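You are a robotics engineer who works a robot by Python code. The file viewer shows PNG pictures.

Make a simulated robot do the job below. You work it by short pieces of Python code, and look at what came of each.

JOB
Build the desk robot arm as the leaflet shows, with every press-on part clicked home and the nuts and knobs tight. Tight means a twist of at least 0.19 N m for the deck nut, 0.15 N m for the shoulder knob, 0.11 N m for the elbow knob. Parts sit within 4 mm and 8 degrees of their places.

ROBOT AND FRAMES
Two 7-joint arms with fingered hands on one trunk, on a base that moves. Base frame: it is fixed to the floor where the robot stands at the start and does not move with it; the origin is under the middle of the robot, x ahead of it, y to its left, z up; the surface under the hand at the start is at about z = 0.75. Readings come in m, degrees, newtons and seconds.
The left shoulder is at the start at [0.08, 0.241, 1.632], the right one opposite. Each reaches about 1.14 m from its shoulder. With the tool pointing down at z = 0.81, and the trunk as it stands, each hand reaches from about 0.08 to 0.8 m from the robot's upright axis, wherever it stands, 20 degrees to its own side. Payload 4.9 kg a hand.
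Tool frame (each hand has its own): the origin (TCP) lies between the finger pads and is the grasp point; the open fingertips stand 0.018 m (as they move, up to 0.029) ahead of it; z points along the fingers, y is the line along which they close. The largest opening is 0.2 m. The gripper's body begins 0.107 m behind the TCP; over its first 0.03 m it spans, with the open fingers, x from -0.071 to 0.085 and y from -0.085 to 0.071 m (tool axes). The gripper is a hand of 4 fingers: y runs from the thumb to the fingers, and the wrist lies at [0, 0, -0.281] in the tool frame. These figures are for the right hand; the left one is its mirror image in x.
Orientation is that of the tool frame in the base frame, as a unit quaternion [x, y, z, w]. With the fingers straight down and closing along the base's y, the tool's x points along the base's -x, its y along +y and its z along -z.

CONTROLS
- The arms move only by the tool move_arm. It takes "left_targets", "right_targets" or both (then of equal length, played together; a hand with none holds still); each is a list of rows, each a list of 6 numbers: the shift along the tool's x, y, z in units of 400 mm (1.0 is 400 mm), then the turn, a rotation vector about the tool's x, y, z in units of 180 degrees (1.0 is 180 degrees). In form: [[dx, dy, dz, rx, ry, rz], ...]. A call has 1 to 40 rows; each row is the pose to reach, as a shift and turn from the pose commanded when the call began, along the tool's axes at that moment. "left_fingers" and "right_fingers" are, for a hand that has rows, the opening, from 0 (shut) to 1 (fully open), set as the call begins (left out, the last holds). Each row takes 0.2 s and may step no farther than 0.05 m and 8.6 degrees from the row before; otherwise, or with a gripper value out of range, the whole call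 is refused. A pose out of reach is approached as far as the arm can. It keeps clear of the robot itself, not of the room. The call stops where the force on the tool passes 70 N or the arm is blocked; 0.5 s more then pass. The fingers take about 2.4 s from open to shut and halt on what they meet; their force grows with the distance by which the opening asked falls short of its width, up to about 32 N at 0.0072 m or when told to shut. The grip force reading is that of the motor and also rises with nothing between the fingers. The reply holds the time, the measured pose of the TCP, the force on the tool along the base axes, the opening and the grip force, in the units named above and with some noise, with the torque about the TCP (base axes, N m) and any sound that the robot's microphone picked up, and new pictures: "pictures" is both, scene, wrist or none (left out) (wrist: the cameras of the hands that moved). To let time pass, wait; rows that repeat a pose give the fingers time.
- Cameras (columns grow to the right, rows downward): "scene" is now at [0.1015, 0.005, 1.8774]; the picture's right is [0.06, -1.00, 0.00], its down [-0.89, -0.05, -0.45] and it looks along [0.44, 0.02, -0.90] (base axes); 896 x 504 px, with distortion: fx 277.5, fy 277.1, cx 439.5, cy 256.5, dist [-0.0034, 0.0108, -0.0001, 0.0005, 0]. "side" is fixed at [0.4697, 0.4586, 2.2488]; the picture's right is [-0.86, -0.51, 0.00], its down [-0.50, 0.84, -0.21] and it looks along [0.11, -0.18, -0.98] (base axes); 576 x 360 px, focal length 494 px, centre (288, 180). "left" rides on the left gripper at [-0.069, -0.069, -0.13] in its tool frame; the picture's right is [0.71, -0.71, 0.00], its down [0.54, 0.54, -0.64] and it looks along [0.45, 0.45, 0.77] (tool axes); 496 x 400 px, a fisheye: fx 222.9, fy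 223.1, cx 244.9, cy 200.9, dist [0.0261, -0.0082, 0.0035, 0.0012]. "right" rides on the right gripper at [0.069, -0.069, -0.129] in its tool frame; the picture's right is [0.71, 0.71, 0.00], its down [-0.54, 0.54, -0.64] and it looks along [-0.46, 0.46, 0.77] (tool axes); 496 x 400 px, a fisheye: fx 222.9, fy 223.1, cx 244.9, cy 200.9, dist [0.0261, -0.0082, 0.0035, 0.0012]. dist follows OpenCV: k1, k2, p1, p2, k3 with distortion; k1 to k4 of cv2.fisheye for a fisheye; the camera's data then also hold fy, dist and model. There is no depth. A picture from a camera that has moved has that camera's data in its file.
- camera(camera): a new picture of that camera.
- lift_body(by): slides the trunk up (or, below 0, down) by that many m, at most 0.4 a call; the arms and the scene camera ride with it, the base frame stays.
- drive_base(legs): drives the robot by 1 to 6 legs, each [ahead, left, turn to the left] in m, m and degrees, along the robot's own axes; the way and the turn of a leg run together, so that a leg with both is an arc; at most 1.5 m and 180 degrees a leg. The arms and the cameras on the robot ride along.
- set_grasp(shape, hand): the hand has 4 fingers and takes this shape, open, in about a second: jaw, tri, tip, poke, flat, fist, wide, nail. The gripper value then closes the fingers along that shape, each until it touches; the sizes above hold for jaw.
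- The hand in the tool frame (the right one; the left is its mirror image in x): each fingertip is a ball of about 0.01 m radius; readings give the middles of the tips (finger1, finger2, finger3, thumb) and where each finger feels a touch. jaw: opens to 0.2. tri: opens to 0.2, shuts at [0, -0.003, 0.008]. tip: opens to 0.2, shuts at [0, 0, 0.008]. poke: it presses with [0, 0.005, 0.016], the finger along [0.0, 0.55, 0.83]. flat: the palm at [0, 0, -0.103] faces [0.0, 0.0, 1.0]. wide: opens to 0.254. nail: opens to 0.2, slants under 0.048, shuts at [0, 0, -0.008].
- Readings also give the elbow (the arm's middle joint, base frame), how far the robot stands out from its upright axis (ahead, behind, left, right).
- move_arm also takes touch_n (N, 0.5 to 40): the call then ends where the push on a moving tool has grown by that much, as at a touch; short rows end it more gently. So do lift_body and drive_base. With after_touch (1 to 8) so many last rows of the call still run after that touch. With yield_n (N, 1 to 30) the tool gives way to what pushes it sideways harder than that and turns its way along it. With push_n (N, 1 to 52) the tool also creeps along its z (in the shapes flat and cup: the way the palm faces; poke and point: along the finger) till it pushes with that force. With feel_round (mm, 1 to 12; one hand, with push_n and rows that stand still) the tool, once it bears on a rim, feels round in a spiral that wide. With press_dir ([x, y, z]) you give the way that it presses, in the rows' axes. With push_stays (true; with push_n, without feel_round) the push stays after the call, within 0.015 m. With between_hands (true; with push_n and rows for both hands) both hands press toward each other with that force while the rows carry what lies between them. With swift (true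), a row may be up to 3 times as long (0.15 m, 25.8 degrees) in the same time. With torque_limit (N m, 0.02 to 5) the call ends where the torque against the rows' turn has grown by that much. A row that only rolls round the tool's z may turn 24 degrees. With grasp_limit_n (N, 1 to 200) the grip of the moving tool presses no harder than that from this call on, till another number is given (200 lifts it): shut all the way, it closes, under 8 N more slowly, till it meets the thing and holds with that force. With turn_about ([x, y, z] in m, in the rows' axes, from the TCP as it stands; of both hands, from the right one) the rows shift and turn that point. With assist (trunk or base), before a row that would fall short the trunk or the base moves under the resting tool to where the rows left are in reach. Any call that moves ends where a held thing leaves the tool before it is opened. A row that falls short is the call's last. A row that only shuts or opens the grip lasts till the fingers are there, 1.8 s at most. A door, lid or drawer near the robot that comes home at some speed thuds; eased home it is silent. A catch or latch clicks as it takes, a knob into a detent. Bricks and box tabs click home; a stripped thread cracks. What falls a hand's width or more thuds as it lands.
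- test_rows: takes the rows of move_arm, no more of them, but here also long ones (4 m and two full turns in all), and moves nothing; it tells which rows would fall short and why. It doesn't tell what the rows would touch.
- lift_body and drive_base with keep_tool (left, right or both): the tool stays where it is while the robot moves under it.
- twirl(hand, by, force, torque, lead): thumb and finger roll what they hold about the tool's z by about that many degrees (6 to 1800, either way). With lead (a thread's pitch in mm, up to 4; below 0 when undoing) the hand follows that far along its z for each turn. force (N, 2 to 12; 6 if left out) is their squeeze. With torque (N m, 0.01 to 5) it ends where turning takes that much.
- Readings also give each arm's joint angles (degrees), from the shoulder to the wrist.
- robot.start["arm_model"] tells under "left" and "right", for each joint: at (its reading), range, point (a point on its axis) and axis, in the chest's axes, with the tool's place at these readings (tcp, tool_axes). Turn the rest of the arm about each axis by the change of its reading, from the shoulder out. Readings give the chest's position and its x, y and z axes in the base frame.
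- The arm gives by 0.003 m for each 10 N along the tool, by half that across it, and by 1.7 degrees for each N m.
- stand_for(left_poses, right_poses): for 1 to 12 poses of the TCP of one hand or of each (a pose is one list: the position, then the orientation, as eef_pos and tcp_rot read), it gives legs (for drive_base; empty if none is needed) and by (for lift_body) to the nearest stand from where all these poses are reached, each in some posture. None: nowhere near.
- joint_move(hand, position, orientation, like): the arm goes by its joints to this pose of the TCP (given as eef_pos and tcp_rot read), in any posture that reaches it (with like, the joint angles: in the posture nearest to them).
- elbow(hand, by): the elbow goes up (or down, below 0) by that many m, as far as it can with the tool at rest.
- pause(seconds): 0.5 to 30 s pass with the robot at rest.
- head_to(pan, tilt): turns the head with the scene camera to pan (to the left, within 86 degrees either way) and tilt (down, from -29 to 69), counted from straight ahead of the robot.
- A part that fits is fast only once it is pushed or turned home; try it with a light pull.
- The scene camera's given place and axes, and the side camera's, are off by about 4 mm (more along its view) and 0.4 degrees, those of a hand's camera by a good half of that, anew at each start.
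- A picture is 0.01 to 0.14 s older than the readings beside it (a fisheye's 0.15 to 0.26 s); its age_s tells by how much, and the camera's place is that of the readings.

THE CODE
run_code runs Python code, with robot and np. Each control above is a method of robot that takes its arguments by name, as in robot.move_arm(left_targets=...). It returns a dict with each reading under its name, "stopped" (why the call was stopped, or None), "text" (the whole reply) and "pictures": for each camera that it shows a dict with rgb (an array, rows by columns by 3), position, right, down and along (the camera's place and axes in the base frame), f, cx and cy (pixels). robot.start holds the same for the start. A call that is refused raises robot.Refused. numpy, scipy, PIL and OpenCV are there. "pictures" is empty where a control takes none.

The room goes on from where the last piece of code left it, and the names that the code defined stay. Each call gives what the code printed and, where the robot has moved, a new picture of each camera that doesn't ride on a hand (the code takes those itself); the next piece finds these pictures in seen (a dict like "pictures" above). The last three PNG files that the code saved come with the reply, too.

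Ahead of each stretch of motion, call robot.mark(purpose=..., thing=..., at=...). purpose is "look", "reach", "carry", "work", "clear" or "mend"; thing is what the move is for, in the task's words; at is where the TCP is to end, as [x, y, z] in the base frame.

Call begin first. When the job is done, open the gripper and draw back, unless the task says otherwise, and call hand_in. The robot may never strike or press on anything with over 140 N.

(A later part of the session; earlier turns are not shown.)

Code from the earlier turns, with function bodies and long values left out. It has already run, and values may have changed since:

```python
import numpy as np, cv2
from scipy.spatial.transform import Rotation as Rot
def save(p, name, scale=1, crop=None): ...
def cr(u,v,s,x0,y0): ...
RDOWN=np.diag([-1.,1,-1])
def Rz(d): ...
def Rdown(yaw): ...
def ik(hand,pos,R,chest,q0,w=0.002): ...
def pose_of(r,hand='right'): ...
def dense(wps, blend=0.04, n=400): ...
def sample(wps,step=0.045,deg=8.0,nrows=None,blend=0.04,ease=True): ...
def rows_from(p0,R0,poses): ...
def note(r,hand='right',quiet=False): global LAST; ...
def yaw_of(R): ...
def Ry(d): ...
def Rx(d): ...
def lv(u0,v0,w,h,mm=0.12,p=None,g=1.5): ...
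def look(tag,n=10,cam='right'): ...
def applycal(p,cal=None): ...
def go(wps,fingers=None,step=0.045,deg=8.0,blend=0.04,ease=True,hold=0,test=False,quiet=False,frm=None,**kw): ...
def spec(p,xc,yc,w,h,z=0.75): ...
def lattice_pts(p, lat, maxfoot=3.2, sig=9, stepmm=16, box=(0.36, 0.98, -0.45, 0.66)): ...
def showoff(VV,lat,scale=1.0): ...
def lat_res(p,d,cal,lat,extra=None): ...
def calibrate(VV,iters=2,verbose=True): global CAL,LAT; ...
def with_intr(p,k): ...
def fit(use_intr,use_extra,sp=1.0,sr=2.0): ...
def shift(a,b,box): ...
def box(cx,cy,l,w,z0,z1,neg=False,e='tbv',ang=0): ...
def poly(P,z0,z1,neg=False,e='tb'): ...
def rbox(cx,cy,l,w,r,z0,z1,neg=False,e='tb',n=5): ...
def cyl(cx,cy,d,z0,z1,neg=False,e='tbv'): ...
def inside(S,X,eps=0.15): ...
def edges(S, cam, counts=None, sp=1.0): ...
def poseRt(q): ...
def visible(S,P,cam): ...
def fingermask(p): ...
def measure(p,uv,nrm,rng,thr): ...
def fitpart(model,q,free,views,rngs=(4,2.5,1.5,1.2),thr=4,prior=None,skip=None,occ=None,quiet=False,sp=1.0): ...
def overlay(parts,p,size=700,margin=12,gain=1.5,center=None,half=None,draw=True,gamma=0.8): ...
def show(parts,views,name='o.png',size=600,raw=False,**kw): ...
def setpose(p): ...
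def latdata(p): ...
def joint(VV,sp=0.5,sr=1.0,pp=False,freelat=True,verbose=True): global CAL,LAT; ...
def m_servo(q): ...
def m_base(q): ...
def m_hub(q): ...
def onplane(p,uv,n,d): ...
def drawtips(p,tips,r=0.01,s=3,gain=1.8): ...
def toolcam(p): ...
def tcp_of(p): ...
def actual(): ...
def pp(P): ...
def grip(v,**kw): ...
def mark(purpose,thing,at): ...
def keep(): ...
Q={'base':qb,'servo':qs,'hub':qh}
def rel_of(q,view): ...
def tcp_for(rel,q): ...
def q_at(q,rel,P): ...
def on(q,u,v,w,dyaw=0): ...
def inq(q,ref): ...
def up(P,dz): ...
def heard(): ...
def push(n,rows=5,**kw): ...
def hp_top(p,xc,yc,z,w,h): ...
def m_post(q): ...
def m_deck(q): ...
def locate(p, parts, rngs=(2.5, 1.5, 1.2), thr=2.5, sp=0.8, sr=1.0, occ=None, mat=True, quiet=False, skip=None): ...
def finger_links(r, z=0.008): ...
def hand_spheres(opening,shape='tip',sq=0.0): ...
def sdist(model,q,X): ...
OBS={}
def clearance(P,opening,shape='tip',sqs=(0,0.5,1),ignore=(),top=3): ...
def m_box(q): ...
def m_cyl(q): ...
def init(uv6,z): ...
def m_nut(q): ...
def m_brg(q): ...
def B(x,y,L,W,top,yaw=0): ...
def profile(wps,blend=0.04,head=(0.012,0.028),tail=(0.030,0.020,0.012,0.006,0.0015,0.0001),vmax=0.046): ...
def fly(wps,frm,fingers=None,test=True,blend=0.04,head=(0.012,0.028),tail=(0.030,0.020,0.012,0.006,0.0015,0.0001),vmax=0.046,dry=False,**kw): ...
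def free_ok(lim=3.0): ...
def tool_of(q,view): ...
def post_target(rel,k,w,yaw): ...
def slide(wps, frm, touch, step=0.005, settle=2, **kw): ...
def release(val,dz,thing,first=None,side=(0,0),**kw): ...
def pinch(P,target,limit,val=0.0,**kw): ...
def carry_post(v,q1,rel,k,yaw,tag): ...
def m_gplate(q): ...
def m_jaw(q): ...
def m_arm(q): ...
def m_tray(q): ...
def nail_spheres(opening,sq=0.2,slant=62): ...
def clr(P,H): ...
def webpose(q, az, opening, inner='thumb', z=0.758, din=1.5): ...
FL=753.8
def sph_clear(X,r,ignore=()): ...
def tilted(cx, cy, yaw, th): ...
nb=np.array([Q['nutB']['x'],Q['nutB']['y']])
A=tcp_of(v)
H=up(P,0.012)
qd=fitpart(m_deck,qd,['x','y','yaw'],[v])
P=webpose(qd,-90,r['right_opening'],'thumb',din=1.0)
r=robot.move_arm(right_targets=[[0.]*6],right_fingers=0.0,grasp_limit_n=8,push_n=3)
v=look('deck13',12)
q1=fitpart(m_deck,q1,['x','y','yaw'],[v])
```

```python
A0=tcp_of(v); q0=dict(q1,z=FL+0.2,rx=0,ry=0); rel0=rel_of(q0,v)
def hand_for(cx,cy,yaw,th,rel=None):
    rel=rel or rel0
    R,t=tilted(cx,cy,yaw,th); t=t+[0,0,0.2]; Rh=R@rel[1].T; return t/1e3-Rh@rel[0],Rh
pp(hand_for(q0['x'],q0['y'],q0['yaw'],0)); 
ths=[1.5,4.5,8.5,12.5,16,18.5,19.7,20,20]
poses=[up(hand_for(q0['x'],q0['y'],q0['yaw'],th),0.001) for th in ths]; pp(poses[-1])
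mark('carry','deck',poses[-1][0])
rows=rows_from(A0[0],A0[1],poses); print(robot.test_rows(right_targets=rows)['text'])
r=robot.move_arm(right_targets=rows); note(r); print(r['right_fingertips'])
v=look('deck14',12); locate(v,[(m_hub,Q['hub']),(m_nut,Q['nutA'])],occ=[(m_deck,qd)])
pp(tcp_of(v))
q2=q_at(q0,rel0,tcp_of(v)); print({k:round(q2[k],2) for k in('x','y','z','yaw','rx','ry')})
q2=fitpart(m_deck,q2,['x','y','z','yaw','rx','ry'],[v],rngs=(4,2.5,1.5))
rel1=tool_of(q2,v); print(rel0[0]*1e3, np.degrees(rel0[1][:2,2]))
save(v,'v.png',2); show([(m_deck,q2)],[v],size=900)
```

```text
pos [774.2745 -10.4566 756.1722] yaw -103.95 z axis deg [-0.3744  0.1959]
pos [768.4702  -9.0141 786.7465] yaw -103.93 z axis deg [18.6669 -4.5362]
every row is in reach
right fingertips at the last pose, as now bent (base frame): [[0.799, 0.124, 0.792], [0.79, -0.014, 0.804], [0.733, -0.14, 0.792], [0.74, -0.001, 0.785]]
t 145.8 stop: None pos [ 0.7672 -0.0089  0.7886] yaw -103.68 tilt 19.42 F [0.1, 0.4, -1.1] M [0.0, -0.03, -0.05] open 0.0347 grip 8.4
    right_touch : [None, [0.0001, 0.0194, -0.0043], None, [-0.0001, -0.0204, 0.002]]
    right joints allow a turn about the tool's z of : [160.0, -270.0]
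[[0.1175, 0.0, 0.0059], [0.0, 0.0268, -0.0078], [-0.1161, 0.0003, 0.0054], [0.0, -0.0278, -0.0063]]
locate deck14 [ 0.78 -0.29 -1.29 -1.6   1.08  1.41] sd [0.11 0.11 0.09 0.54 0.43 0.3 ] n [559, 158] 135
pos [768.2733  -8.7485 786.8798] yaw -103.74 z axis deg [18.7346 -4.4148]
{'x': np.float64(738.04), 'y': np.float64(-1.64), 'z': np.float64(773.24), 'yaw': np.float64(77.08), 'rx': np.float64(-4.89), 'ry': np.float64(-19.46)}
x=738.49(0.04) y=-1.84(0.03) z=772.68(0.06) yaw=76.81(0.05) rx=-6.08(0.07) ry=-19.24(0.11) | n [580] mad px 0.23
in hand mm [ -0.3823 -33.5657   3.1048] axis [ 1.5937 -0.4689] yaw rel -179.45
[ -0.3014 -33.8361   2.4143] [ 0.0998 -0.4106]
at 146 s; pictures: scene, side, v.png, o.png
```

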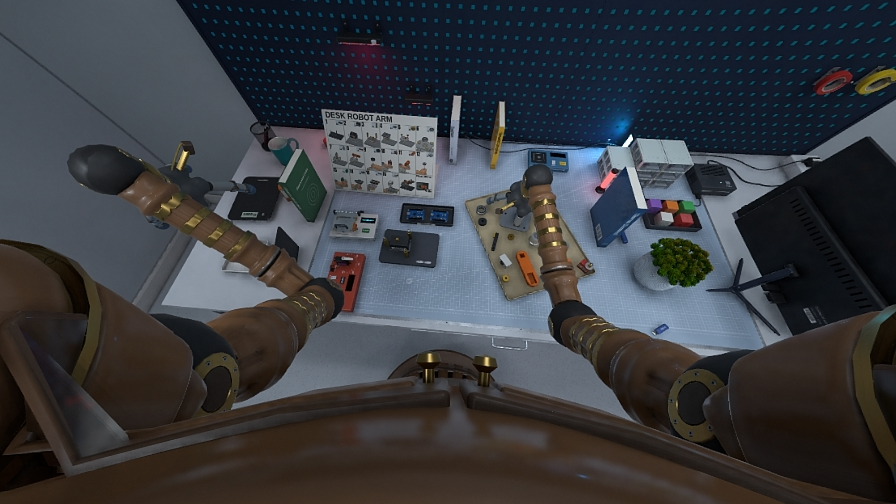

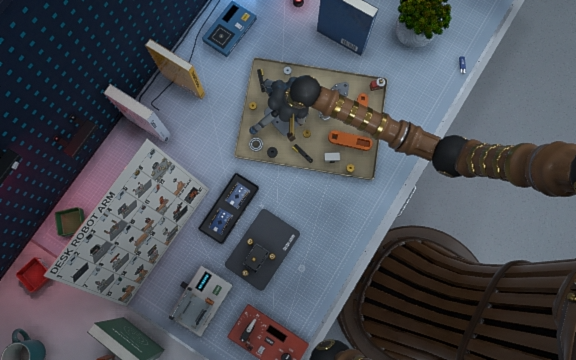

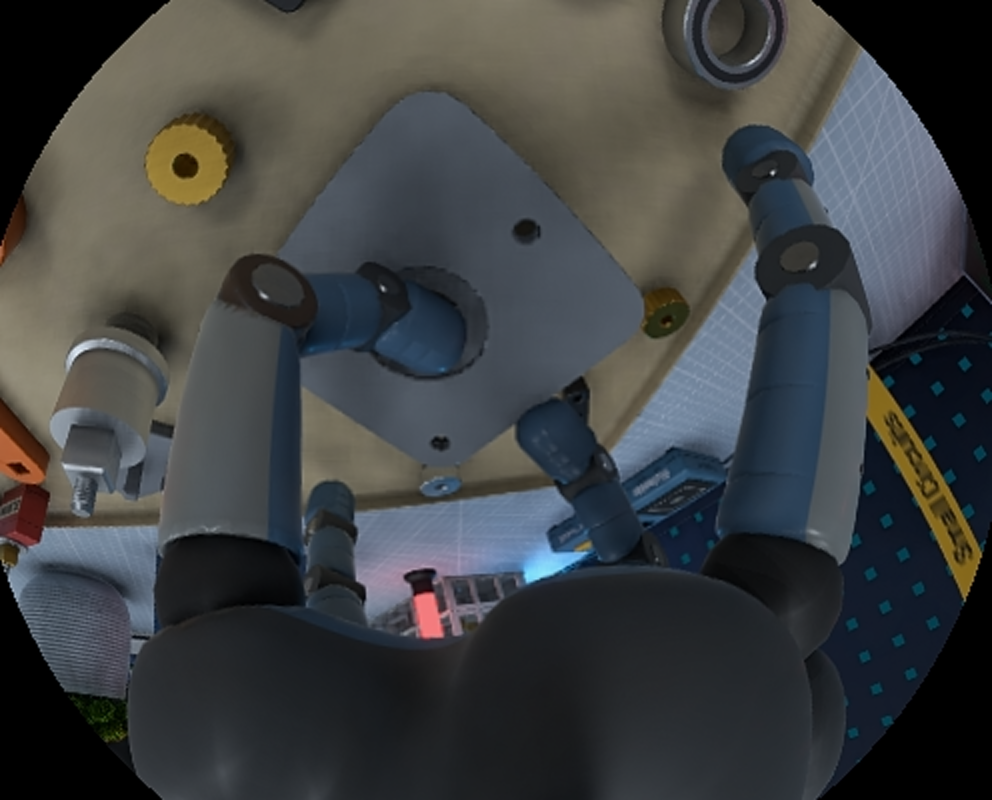

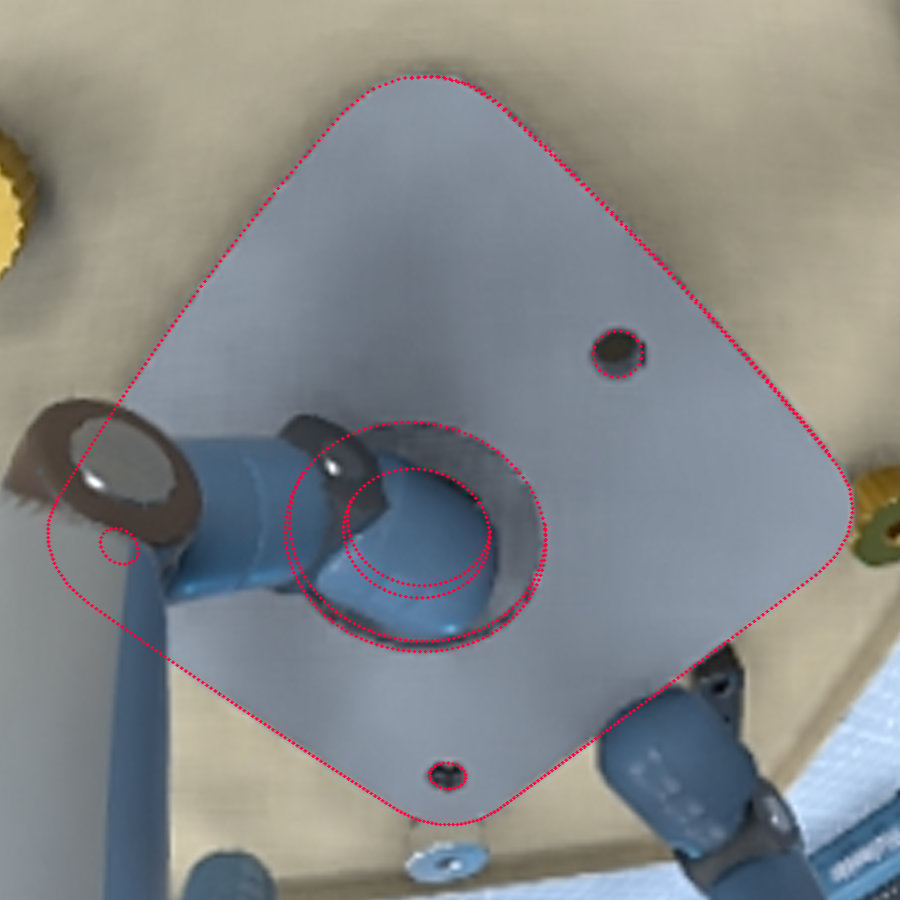

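```python
yawT=67; cT=nb-Rz(yawT)[:2,:2]@np.array([27,53-96]); print(cT)
A=tcp_of(v)
seq=[(0.05,20),(0.2,20),(0.42,20),(0.65,20),(0.85,19.7),(0.96,18),(1,15),(1,12.5),(1,11.3),(1,11)]
poses=[up(hand_for(q0['x']+f_*(cT[0]-q0['x']),q0['y']+f_*(cT[1]-q0['y']),q0['yaw']+f_*(yawT-q0['yaw']),th),-0.0006) for f_,th in seq]
for Pk in poses:
    X=(np.array([[0.117,0,0.007],[-0.116,0,0.007]])@Pk[1].T+Pk[0])*1e3; print(X.round(0).tolist(),sph_clear(X,10.5,('deck',))[0])
pp(poses[-1])
rows=rows_from(A[0],A[1],poses); print(robot.test_rows(right_targets=rows)['text'])
```

```text
[795.3646  25.0368]
[[802.0, 105.0, 779.0], [745.0, -121.0, 778.0]] (18.2, 'brg', 0)
[[813.0, 108.0, 779.0], [750.0, -117.0, 778.0]] (21.1, 'tray', 0)
[[829.0, 112.0, 779.0], [758.0, -110.0, 778.0]] (8.1, 'tray', 0)
[[845.0, 115.0, 779.0], [766.0, -104.0, 778.0]] (3.1, 'tray', 0)
[[859.0, 119.0, 778.0], [773.0, -98.0, 778.0]] (9.5, 'tray', 0)
[[867.0, 120.0, 776.0], [777.0, -95.0, 775.0]] (15.1, 'tray', 0)
[[871.0, 121.0, 771.0], [780.0, -94.0, 771.0]] (17.1, 'tray', 0)
[[871.0, 120.0, 768.0], [780.0, -94.0, 767.0]] (17.0, 'tray', 0)
[[872.0, 120.0, 766.0], [781.0, -94.0, 765.0]] (17.1, 'tray', 0)
[[872.0, 120.0, 765.0], [781.0, -94.0, 765.0]] (17.1, 'tray', 0)
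pos [824.7928  12.8712 772.1046] yaw -112.99 z axis deg [ 9.7312 -4.0222]
every row is in reach
right fingertips at the last pose, as now bent (base frame): [[0.871, 0.121, 0.767], [0.847, 0.004, 0.785], [0.78, -0.094, 0.766], [0.798, 0.025, 0.774]]
at 146 s; pictures: scene, side
```

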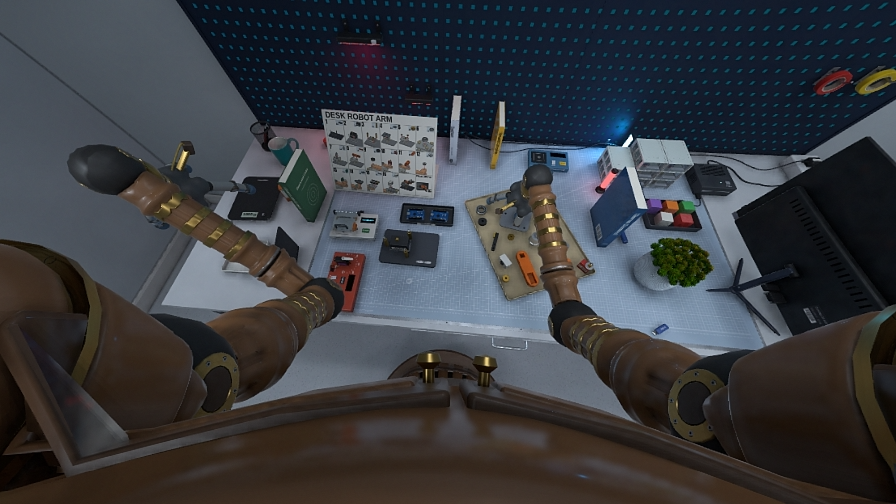

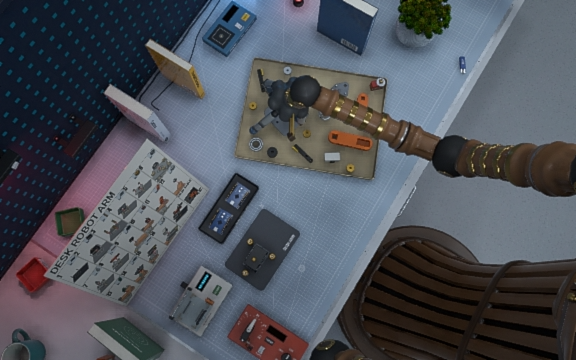

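```python
seq=[(0.05,20.3),(0.2,21),(0.42,22),(0.65,22),(0.85,21),(0.96,18.5),(1,15.3),(1,12.7),(1,11.3),(1,11)]
poses=[up(hand_for(q0['x']+f_*(cT[0]-q0['x']),q0['y']+f_*(cT[1]-q0['y']),q0['yaw']+f_*(yawT-q0['yaw']),th),-0.0006) for f_,th in seq]
mark('carry','deck',poses[-1][0])
r=robot.move_arm(right_targets=rows_from(A[0],A[1],poses)); note(r); print(r['right_fingertips'])
v=look('deck15',12); locate(v,[(m_nut,Q['knobS']),(m_nut,Q['nutA'])],occ=[(m_deck,qd)])
pp(tcp_of(v))
q2=q_at(q0,rel1,tcp_of(v)); print({k:round(q2[k],2) for k in('x','y','z','yaw','rx','ry')})
q2=fitpart(m_deck,q2,['x','y','z','yaw','rx','ry'],[v],rngs=(4,2.5,1.5))
rel2=tool_of(q2,v); print(inq(dict(Q['nutB'],z=767),q2))
save(v,'v.png',2); show([(m_deck,q2),(m_nut,Q['nutB'])],[v],size=900)
```

```text
t 147.9 stop: None pos [0.8257 0.0125 0.7722] yaw -113.04 tilt 10.89 F [0.1, 0.8, 0.9] M [0.04, 0.05, 0.02] open 0.0344 grip 7.7
    right_touch : [None, [-0.0007, 0.0204, 0.0002], None, [-0.0001, -0.0207, 0.0012]]
    right joints allow a turn about the tool's z of : [150.0, -230.0]
[[0.1162, -0.0001, 0.0056], [0.0, 0.0268, -0.0078], [-0.1161, 0.0003, 0.0054], [-0.001, -0.0259, -0.0079]]
locate deck15 [ 1.15  0.49  0.37 -2.6   0.86  1.57] sd [0.25 0.14 0.1  0.55 0.76 0.47] n [161] 137
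pos [826.0538  13.3121 773.0602] yaw -113.18 z axis deg [10.1774 -4.3139]
{'x': np.float64(796.18), 'y': np.float64(25.69), 'z': np.float64(763.54), 'yaw': np.float64(66.99), 'rx': np.float64(-6.06), 'ry': np.float64(-10.02)}
x=796.29(0.04) y=25.57(0.04) z=763.21(0.08) yaw=67.22(0.05) rx=-4.22(0.07) ry=-9.15(0.10) | n [576] mad px 0.23
in hand mm [ -0.4565 -33.4844   3.4583] axis [0.3429 1.0591] yaw rel -179.60
[ 26.2388 -42.3293  -3.5141 -67.22  ]
at 148 s; pictures: scene, side, v.png, o.png
```

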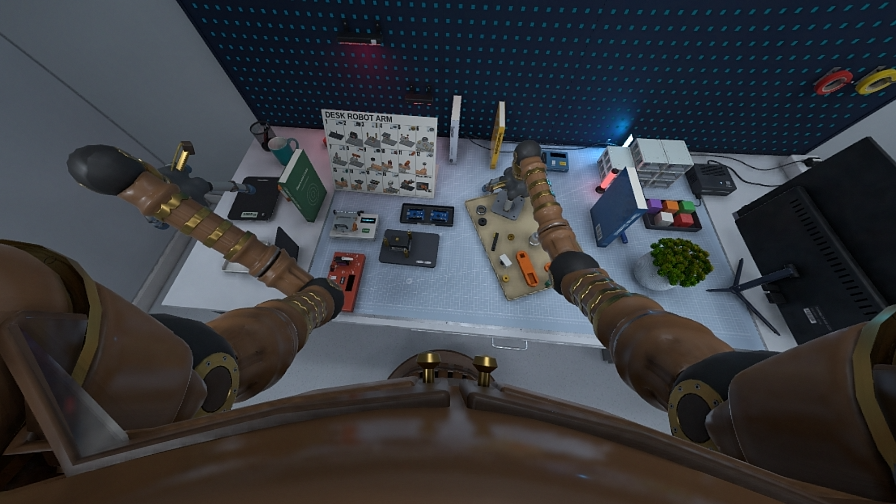

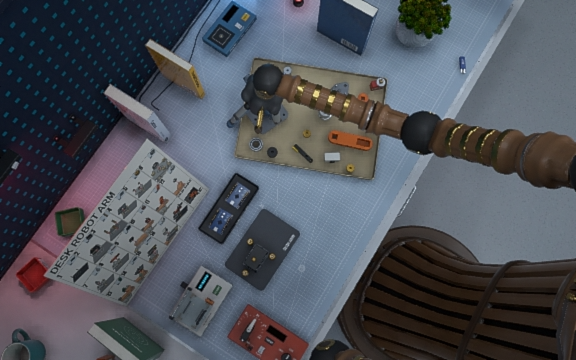

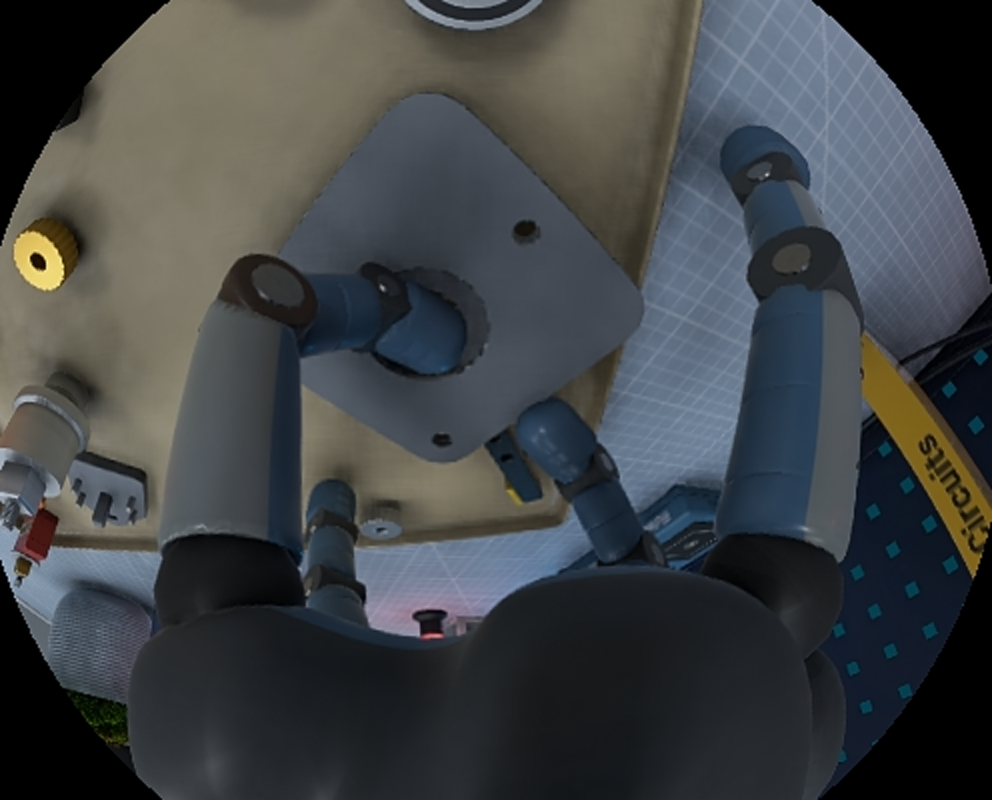

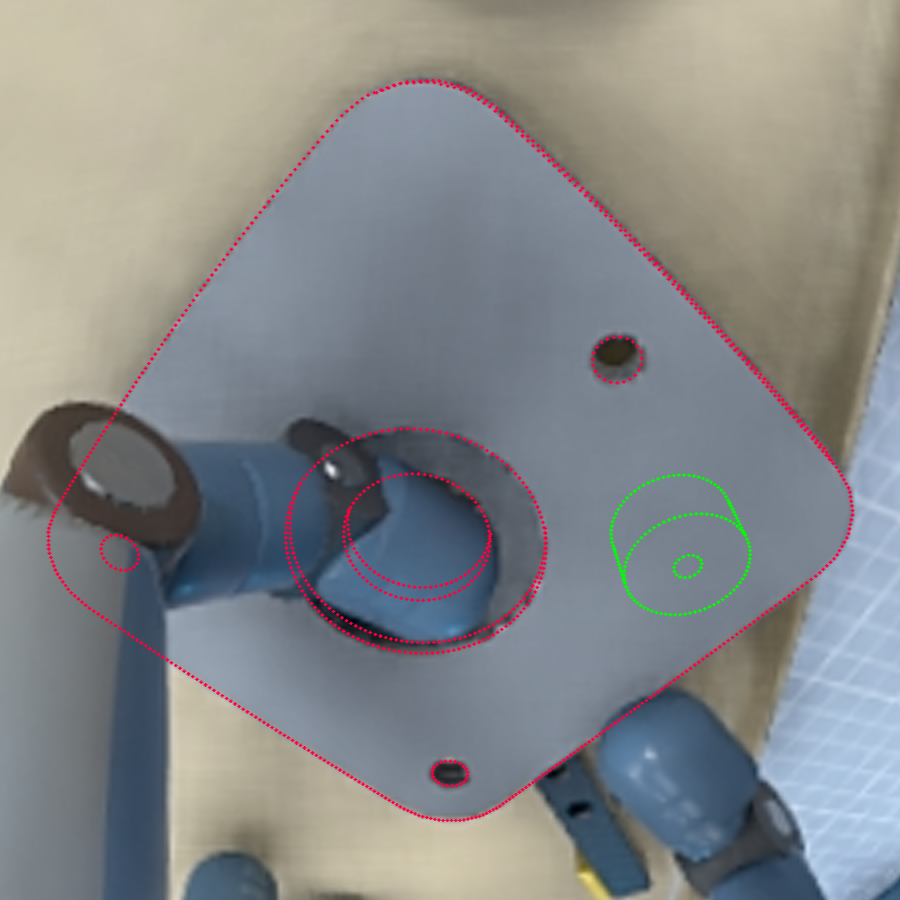

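```python
A=tcp_of(v); R2,t2=poseRt(q2); oc=(t2+R2@[4.35,0,3.7])/1e3
mark('clear','deck',[oc[0],oc[1],0.812])
r=robot.move_arm(right_targets=[[0.]*6],right_fingers=0.045/0.2); note(r)
assert r['right_opening']>0.041
A=actual(); zt=A[1][:,2]
fly([(A[0]-zt*0.022,A[1]),([oc[0],oc[1],0.812],Rdown(-113))],A,blend=0.012,head=(0.006,0.014),tail=(0.012,0.004,0.0001),vmax=0.025)
r=robot.set_grasp(shape='jaw',hand='right'); note(r)
v=look('deck16',12); locate(v,[(m_nut,Q['knobS']),(m_nut,Q['nutA'])],occ=[(m_deck,qd)])
pp(tcp_of(v))
q3=fitpart(m_deck,q2,['x','y','z','yaw','rx','ry'],[v],rngs=(6,4,2.5,1.5))
R3,t3=poseRt(q3); print('mid sides bottom z',[(R3@np.array(p_)+t3).round(1).tolist() for p_ in([59.8,0,0],[-51.1,0,0],[4.35,53,0],[4.35,-53,0])])
save(v,'v.png',2); show([(m_deck,q3),(m_nut,Q['nutB'])],[v],size=900)
```

```text
t 149.1 stop: None pos [0.8255 0.0129 0.772 ] yaw -113.19 tilt 10.67 F [-0.2, 0.0, 1.8] M [0.05, 0.1, 0.0] open 0.0466 grip 0.2
    left_mean force : [-0.08, -0.21, -0.04]
    right_mean force : [-0.16, -0.04, 1.63]
    right_touch : [None, None, None, [0.0002, -0.0607, -0.0046]]
    right joints allow a turn about the tool's z of : [150.0, -230.0]
t 150.8 stop: None pos [0.7976 0.0311 0.8115] yaw -113.26 tilt 0.11 F [-0.8, -0.1, 0.1] M [0.03, 0.04, 0.01] open 0.0467 grip 0.1
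    right joints allow a turn about the tool's z of : [150.0, -220.0]
t 151.7 stop: None pos [0.7975 0.0311 0.8115] yaw -113.16 tilt 0.23 F [0.0, -0.3, -0.1] M [-0.01, 0.06, 0.02] open 0.1917 grip 0.1
locate deck16 [ 1.08 -0.9  -0.16 -0.07  0.1  -0.4 ] sd [0.19 0.16 0.16 0.61 0.72 0.51] n [139, 67] 177
pos [797.9265  30.3913 810.6349] yaw -113.17 z axis deg [0.1766 0.0125]
x=794.17(0.04) y=25.21(0.05) z=762.26(0.11) yaw=67.76(0.07) rx=-3.93(0.12) ry=-8.67(0.12) | n [907] mad px 0.21
mid sides bottom z [[817.1, 80.4, 761.9], [774.6, -22.0, 762.6], [747.6, 49.2, 753.5], [844.1, 9.2, 771.0]]
at 152 s; pictures: scene, side, v.png, o.png
```

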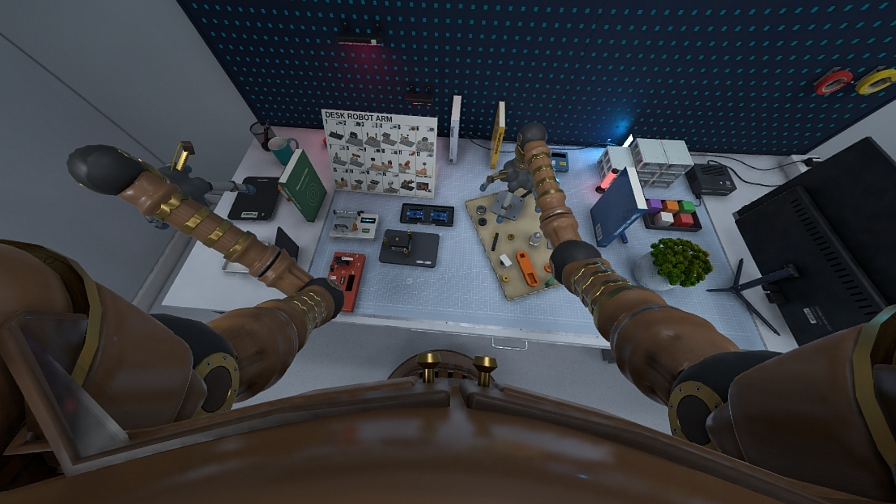

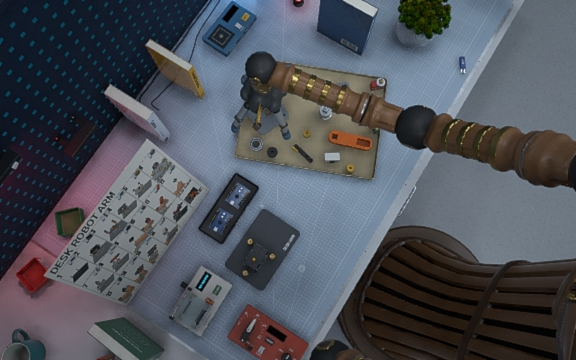

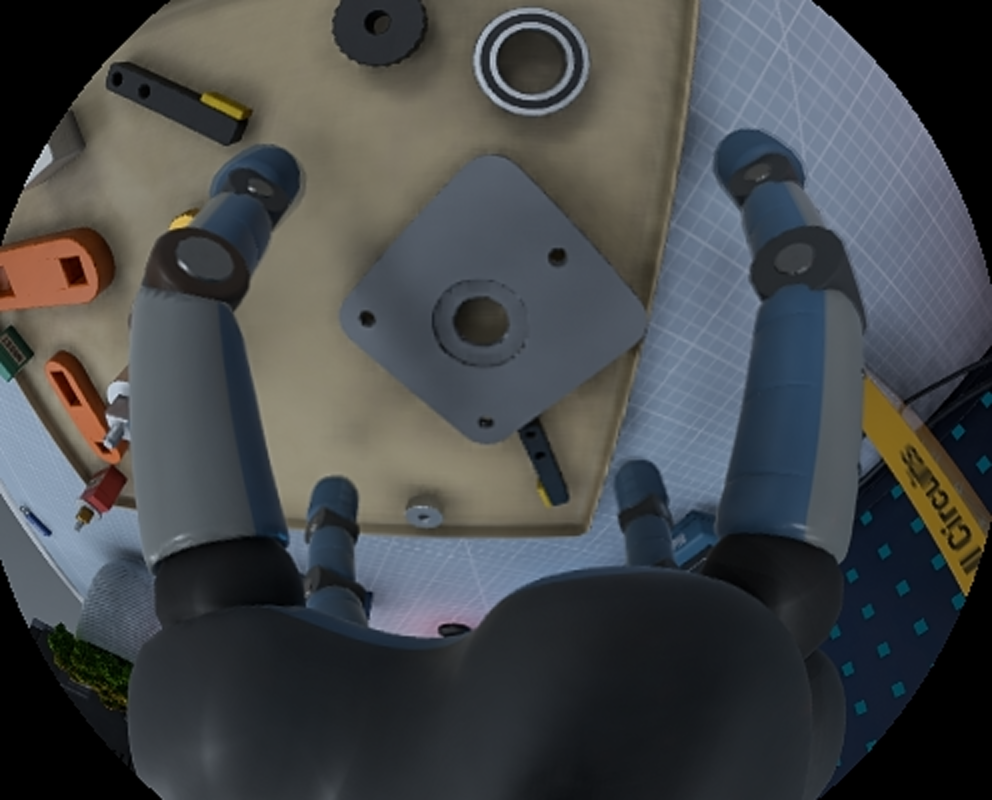

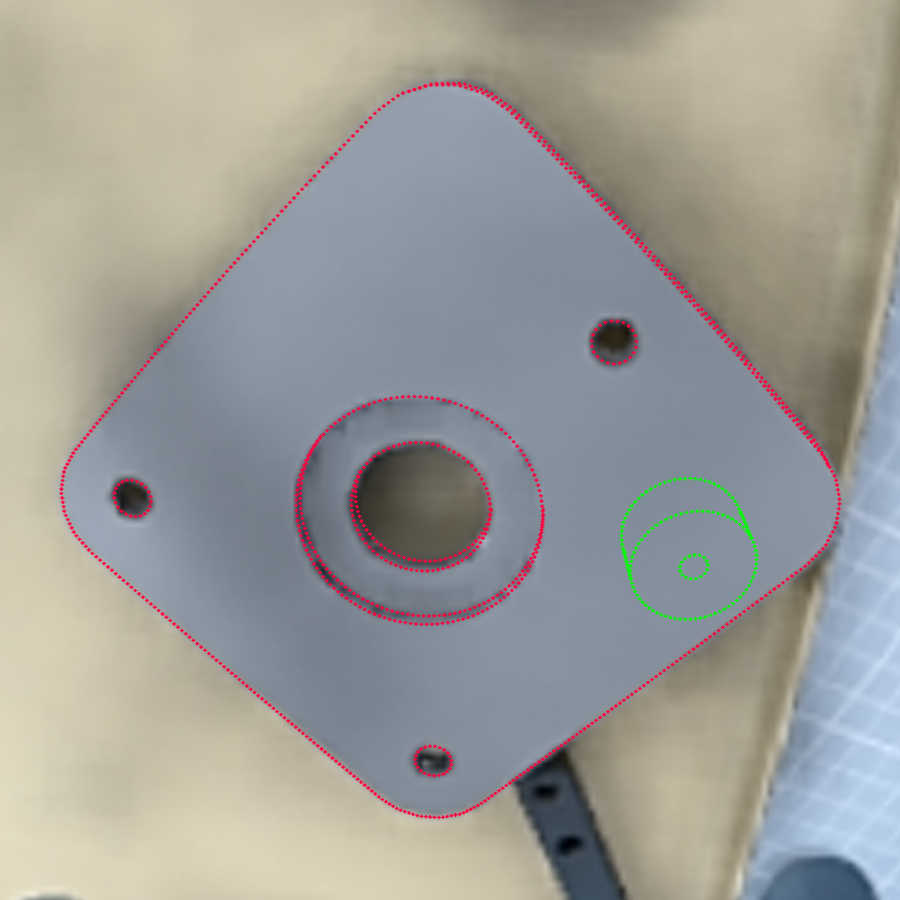

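```python
OBS['deck']=(m_deck,q3)
oc=t3+R3@[4.35,0,3.7]; yw=yaw_of(R3@RDOWN)+180-360; print(oc,yw)
eu=R3[:,0].copy(); ev=R3[:,1].copy()
Rh=Rot.from_rotvec(-eu*np.radians(2.8)).as_matrix()@Rdown(yw); pp((oc,Rh))
evh=np.array([ev[0],ev[1],0]); evh/=np.linalg.norm(evh)
bc=oc+evh*0.6; bc[2]=768.4
P=(bc/1e3-Rh[:,2]*0.008,Rh); pp(P)
for op in (0.122,0.103):
    r_=op/2+0.01; X=(np.array([[r_,0,.008],[0,r_,.008],[-r_,0,.008],[0,-r_,.008]])@Rh.T+P[0])*1e3
    print(X.round(1).tolist(),((X-t3)@R3).round(1).tolist(),sph_clear(X,10,('deck',)))
```

```text
[795.2814  29.4766 765.8881] -112.54179933965969
pos [795281.4437  29476.553  765888.0917] yaw -112.53 z axis deg [ 2.5847 -1.0738]
pos [794.3663  29.8562 776.3904] yaw -112.53 z axis deg [ 2.5847 -1.0738]
[[821.9, 95.3, 768.4], [860.2, 2.5, 771.9], [767.5, -35.9, 768.4], [729.2, 56.9, 764.9]] [[75.3, 0.2, 6.7], [4.4, -70.3, -2.0], [-66.7, 0.2, 5.9], [4.3, 70.7, 14.6]] [(12.5, 'nutB', 1), (13.1, 'tray', 1), (20.9, 'jaw2', 1)]
[[818.3, 86.5, 768.4], [851.5, 6.2, 771.4], [771.2, -27.1, 768.4], [738.0, 53.2, 765.4]] [[65.8, 0.2, 6.6], [4.4, -60.9, -0.9], [-57.2, 0.2, 5.9], [4.3, 61.3, 13.5]] [(6.2, 'nutB', 1), (19.7, 'tray', 1), (21.6, 'jaw2', 1)]
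at 152 s; pictures: none, as the robot has not moved
```

```python
Rh=Rot.from_rotvec(-eu*np.radians(2.2)).as_matrix()@Rdown(yw)
bc=oc+evh*0.3; bc[2]=767.7
P=(bc/1e3-Rh[:,2]*0.008,Rh); pp(P)
mark('reach','deck',P[0])
fly([up(P,0.016)],tcp_of(v),fingers=0.122/0.2,head=(0.002,0.005),tail=(0.005,0.003,0.001,0.0001),vmax=0.006); free_ok()
v=look('deck17',12); locate(v,[(m_nut,Q['knobS']),(m_nut,Q['nutA'])],occ=[(m_deck,q3)]); pp(tcp_of(v))
q4=fitpart(m_deck,q3,['x','y','z','yaw','rx','ry'],[v],rngs=(2.5,1.5))
d=np.array([q4['x']-q3['x'],q4['y']-q3['y'],0])/1e3; P=(P[0]+d,P[1])
assert 0.118<LAST['right_opening']<0.126
r=slide([up(P,0.011),P],tcp_of(v),2.5)
print(r['right_fingertips'], r.get('right_touch'))
v=look('deck18',12); locate(v,[(m_nut,Q['knobS']),(m_nut,Q['nutA'])],occ=[(m_deck,q3)]); A=tcp_of(v); pp(A)
q4=fitpart(m_deck,q4,['x','y','z','yaw','rx','ry'],[v],rngs=(2.5,1.5)); R4,t4=poseRt(q4)
print((((np.array(r['right_fingertips'])@A[1].T+A[0])*1e3-t4)@R4).round(1))
save(v,'v.png',2)
```

```text
pos [794.7207  29.7093 775.6941] yaw -112.53 z axis deg [ 2.0311 -0.8439]
t 153.7 stop: None pos [0.7932 0.0302 0.7937] yaw -112.59 tilt 2.10 F [-0.2, -0.1, 0.3] M [0.01, -0.01, 0.03] open 0.1219 grip 0.0
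    right joints allow a turn about the tool's z of : [150.0, -220.0]
locate deck17 [ 1.24  1.22  0.4  -0.54 -0.21 -0.39] sd [0.17 0.14 0.15 0.57 0.68 0.48] n [111, 96] 155
pos [794.718   28.6751 793.1259] yaw -112.56 z axis deg [ 1.9094 -0.9388]
x=794.15(0.03) y=25.10(0.05) z=762.50(0.09) yaw=67.73(0.05) rx=-3.72(0.10) ry=-8.49(0.10) | n [977] mad px 0.19
t 155.5 stop: None pos [0.7938 0.031  0.7753] yaw -112.59 tilt 1.95 F [0.2, -0.9, -0.5] M [-0.01, 0.02, -0.02] open 0.1217 grip 0.1
    right joints allow a turn about the tool's z of : [150.0, -220.0]
[[0.0698, 0.0004, 0.008], [0.0003, 0.0698, 0.0075], [-0.0702, 0.0005, 0.0081], [-0.0008, -0.0707, 0.0082]] None
locate deck18 [-1.26 -0.09  0.85 -0.9  -0.1   0.31] sd [0.16 0.13 0.13 0.6  0.64 0.46] n [108, 120] 107
pos [794.3012  30.3374 775.8358] yaw -112.60 z axis deg [ 1.8851 -0.9847]
x=794.39(0.03) y=25.42(0.04) z=762.54(0.07) yaw=67.59(0.04) rx=-3.79(0.08) ry=-8.41(0.08) | n [968] mad px 0.22
[[ 74.3   0.5   5.6]
 [  4.9 -68.5  -2.6]
 [-65.7   0.2   5.2]
 [  3.5  71.   14.1]]
at 156 s; pictures: scene, side, v.png
```

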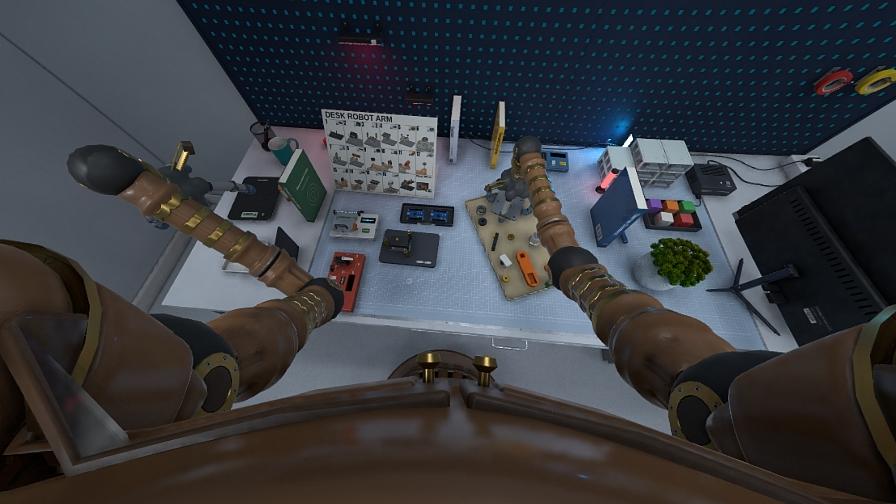

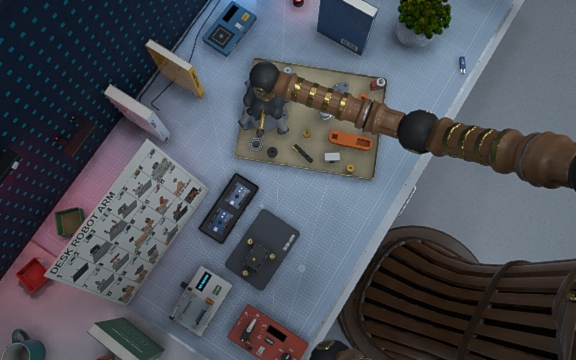

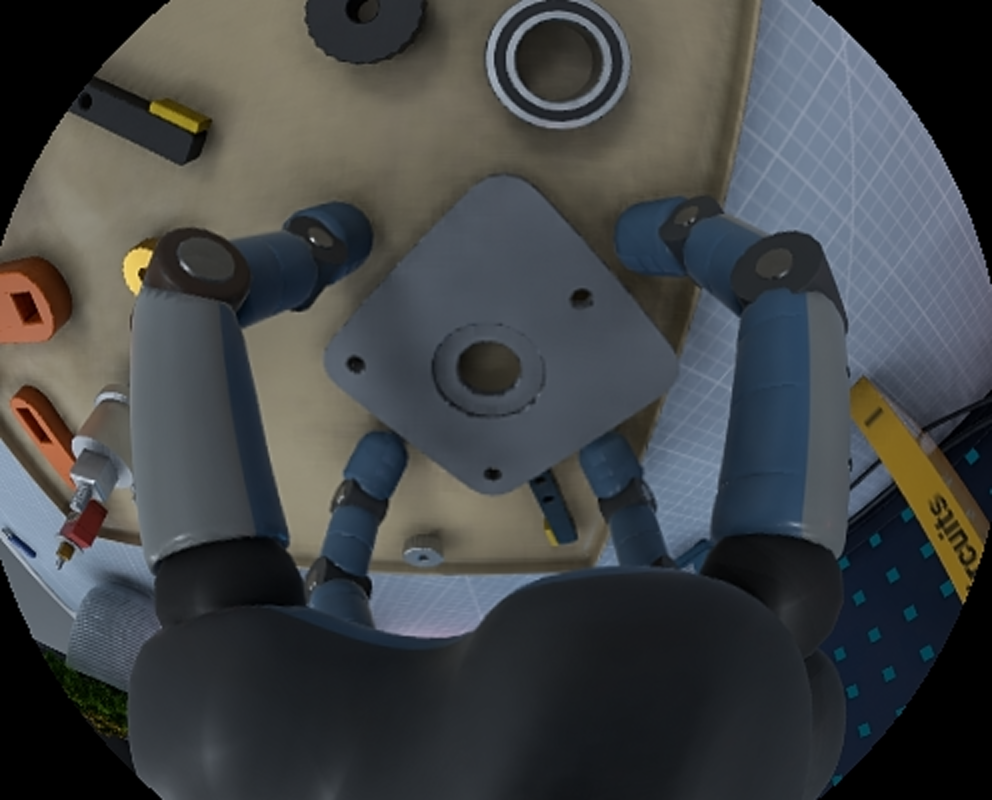

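```python
r=grip(0.103/0.2,grasp_limit_n=24)
v=look('deck19',12); locate(v,[(m_nut,Q['knobS']),(m_nut,Q['nutA'])],occ=[(m_deck,q3)]); A=tcp_of(v); pp(A)
q5=fitpart(m_deck,q4,['x','y','z','yaw','rx','ry'],[v],rngs=(2.5,1.5)); R4,t4=poseRt(q5)
print((((np.array(r['right_fingertips'])@A[1].T+A[0])*1e3-t4)@R4).round(1))
```

```text
t 157.0 stop: None pos [0.7933 0.0307 0.7757] yaw -112.02 tilt 1.49 F [0.5, -0.5, 1.8] M [0.01, 0.08, 0.04] open 0.1038 grip 1.9
    left_mean force : [-0.2, -0.02, -0.19]
    right_mean force : [0.22, 0.21, 1.94]
    right_touch : [[0.0562, -0.0004, 0.0082], [0.0009, 0.0528, 0.0017], [-0.0544, 0.0, 0.0082], [0.0001, -0.0528, 0.0126]]
    right joints allow a turn about the tool's z of : [150.0, -220.0]
   tips [[0.065, -0.0006, 0.0083], [-0.0005, 0.0589, 0.008], [-0.0627, 0.0001, 0.0077], [0.0001, -0.0595, 0.0078]]
locate deck19 [ 1.63 -0.15  0.19  0.97  0.19  3.4 ] sd [0.21 0.13 0.14 0.79 0.76 0.49] n [105, 150] 119
pos [794.2713  30.9278 777.2218] yaw -112.24 z axis deg [ 1.7041 -0.529 ]
x=792.20(0.05) y=26.41(0.07) z=766.22(0.11) yaw=68.62(0.08) rx=-5.58(0.19) ry=-12.06(0.17) | n [646] mad px 0.30
[[ 69.9  -0.9   3.6]
 [  4.2 -58.9  -8.8]
 [-57.7  -0.9   2.3]
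 [  5.3  57.1  14.9]]
at 157 s; pictures: scene, side
```

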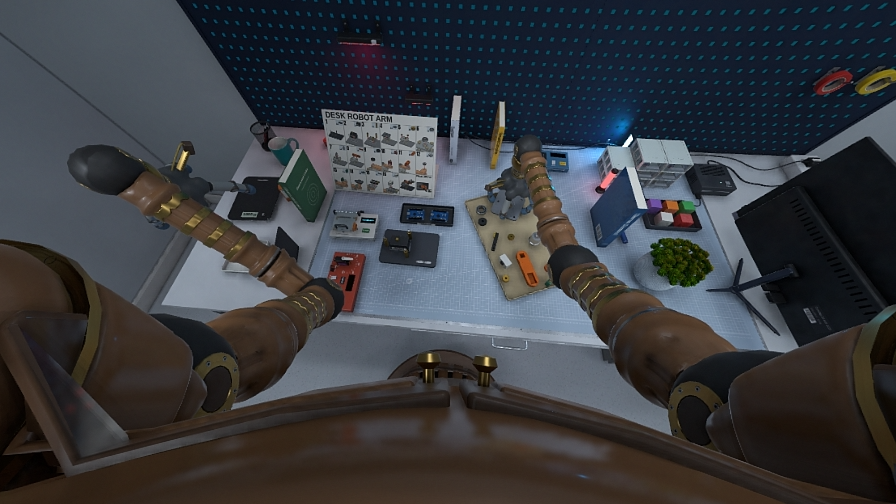

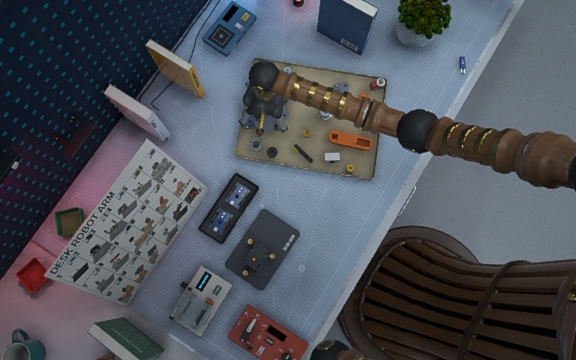

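```python
v=look('deck20',12); locate(v,[(m_nut,Q['knobS']),(m_nut,Q['nutA'])],occ=[(m_deck,q3)]); A=tcp_of(v); pp(A)
q5=fitpart(m_deck,q5,['x','y','z','yaw','rx','ry'],[v],rngs=(4,2.5,1.5)); R4,t4=poseRt(q5)
print((((np.array(r['right_fingertips'])@A[1].T+A[0])*1e3-t4)@R4).round(1))
print('mid sides bottom z',[(R4@np.array(p_)+t4).round(1).tolist() for p_ in([59.8,0,0],[-51.1,0,0],[4.35,53,0],[4.35,-53,0])])
save(v,'v.png',2); show([(m_deck,q5)],[v],size=900)
```

```text
locate deck20 [ 1.62 -0.16  0.19  0.95  0.17  3.41] sd [0.21 0.13 0.14 0.79 0.76 0.5 ] n [110, 150] 119
pos [794.2592  30.9164 777.2297] yaw -112.24 z axis deg [ 1.7043 -0.53  ]
x=791.77(0.04) y=26.92(0.05) z=767.41(0.07) yaw=68.71(0.05) rx=-5.12(0.08) ry=-13.63(0.08) | n [783] mad px 0.21
[[ 69.7  -1.2   1.1]
 [  3.8 -58.9 -11.5]
 [-58.   -1.3   2. ]
 [  5.1  56.5  14.8]]
mid sides bottom z [[814.0, 82.4, 767.7], [772.7, -20.5, 767.2], [745.8, 50.1, 754.1], [841.0, 11.8, 780.7]]
at 157 s; pictures: v.png, o.png
```

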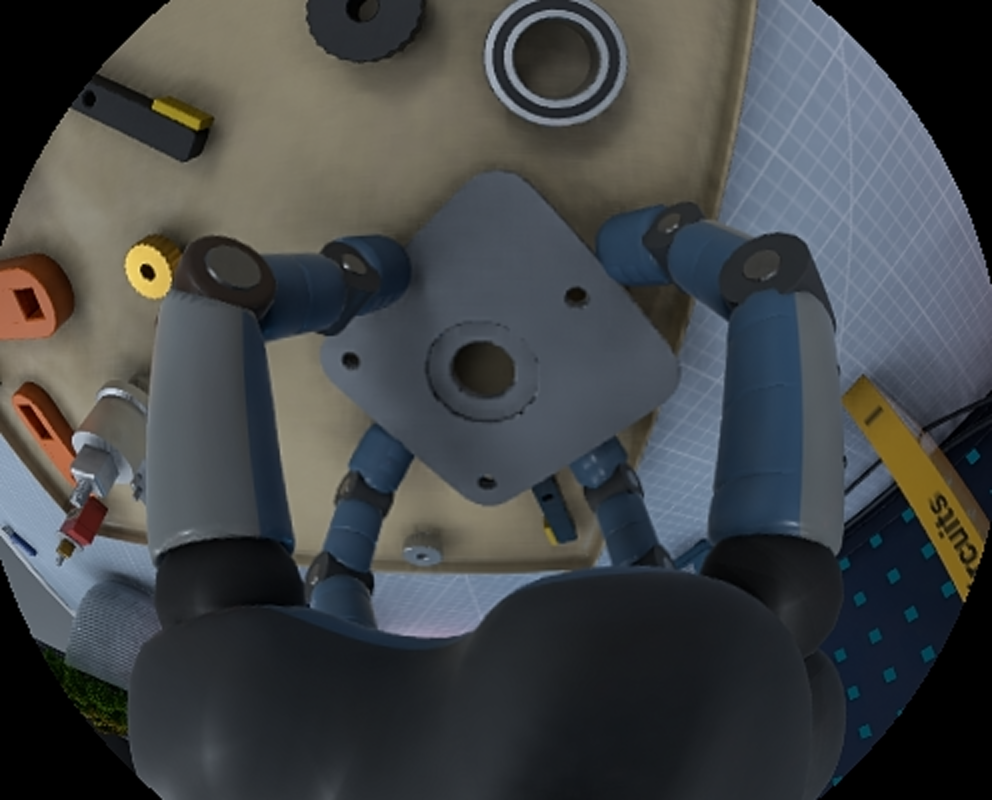

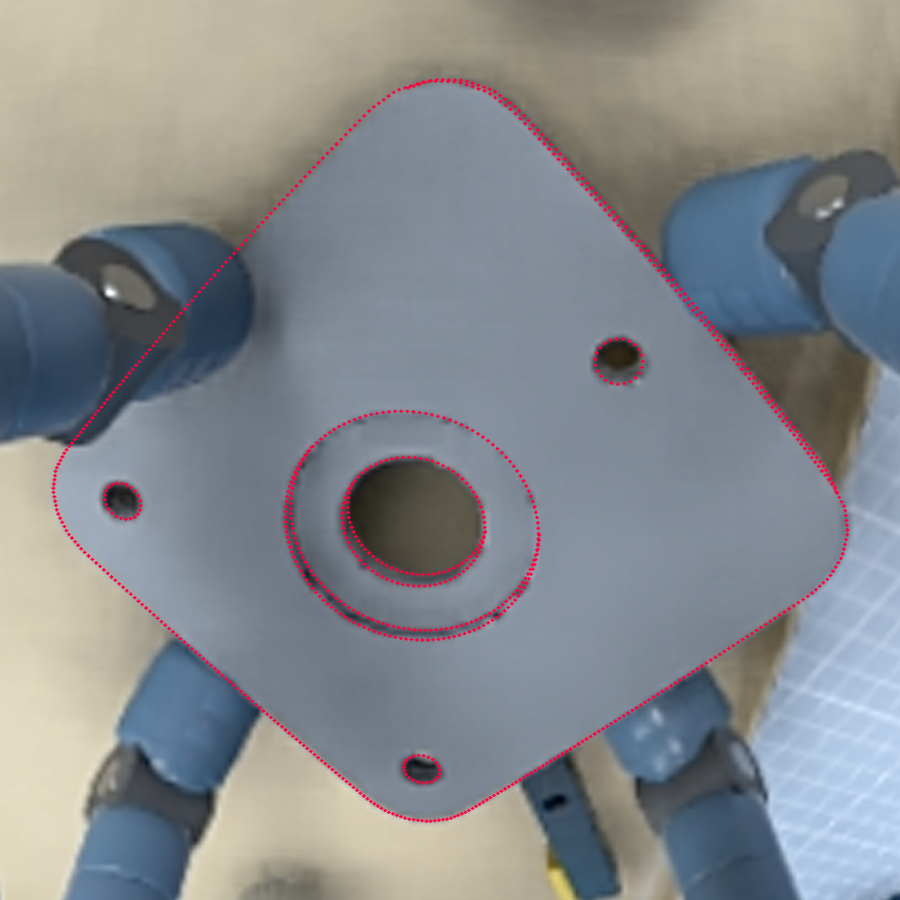

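```python
mark('mend','deck',[0.795,0.029,0.812])
r=robot.move_arm(right_targets=[[0.]*6],right_fingers=0.124/0.2); note(r)
A=actual()
fly([(A[0]+[0,0,0.02],A[1]),([0.795,0.029,0.815],Rdown(-95))],A,blend=0.01,head=(0.008,0.018),tail=(0.012,0.004,0.0001),vmax=0.035)
r=robot.set_grasp(shape='tip',hand='right'); note(r)
v=look('deck21',12); locate(v,[(m_nut,Q['knobS']),(m_nut,Q['nutA'])],occ=[(m_deck,q3)]); pp(tcp_of(v))
q3=fitpart(m_deck,q3,['x','y','z','yaw','rx','ry'],[v],rngs=(8,6,4,2.5,1.5))
R3,t3=poseRt(q3); print('mid sides bottom z',[(R3@np.array(p_)+t3).round(1).tolist() for p_ in([59.8,0,0],[-51.1,0,0],[4.35,53,0],[4.35,-53,0])])
OBS['deck']=(m_deck,q3)
oc=t3+R3@[4.35,0,4.2]; yw=np.degrees(np.arctan2(R3[1,0],R3[0,0]))-90
P=(oc/1e3+[0,0,0.008],Rdown(yw)); pp(P); print(clearance(P,0.122,'tip',ignore=('deck',),top=5))
save(v,'v.png',2); show([(m_deck,q3),(m_nut,Q['nutB'])],[v],size=900)
```

```text
t 158.3 stop: None pos [0.7938 0.0302 0.7753] yaw -112.11 tilt 2.01 F [0.3, 0.1, 1.0] M [0.02, 0.05, 0.01] open 0.1234 grip 0.1
    left_mean force : [0.07, 0.06, -0.14]
    right_mean force : [0.14, 0.35, -0.24]
    right_touch : [None, None, None, [-0.0007, -0.0767, 0.0195]]
    right joints allow a turn about the tool's z of : [150.0, -220.0]
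t 160.1 stop: None pos [0.7945 0.0297 0.817 ] yaw -95.27 tilt 0.11 F [0.8, 0.1, 0.5] M [0.0, 0.06, -0.01] open 0.1236 grip 0.1
    right joints allow a turn about the tool's z of : [170.0, -210.0]
t 161.0 stop: None pos [0.7945 0.0297 0.8169] yaw -95.43 tilt 0.23 F [0.1, -1.1, 0.0] M [0.0, -0.01, 0.0] open 0.1972 grip 0.1
locate deck21 [-0.08 -0.18 -0.31  0.02 -1.23  1.17] sd [0.16 0.1  0.12 0.48 0.35 0.36] n [120, 118] 243
pos [795.6964  29.8145 816.2539] yaw -95.36 z axis deg [-0.0541 -0.0944]
x=793.15(0.04) y=25.50(0.05) z=762.65(0.11) yaw=68.17(0.06) rx=-3.92(0.15) ry=-8.67(0.14) | n [935] mad px 0.19
mid sides bottom z [[815.7, 80.9, 762.2], [773.9, -21.8, 763.0], [746.4, 49.2, 753.9], [843.2, 9.9, 771.4]]
pos [794.1643  29.8158 774.7584] yaw -22.16 z axis deg [0. 0.]
[('tray', (-2.8, 3)), ('jaw1', (3.1, 1)), ('brg', (33.3, 2)), ('knobS', (35.1, 1)), ('jaw2', (35.1, 3))]
at 161 s; pictures: scene, side, v.png, o.png
```

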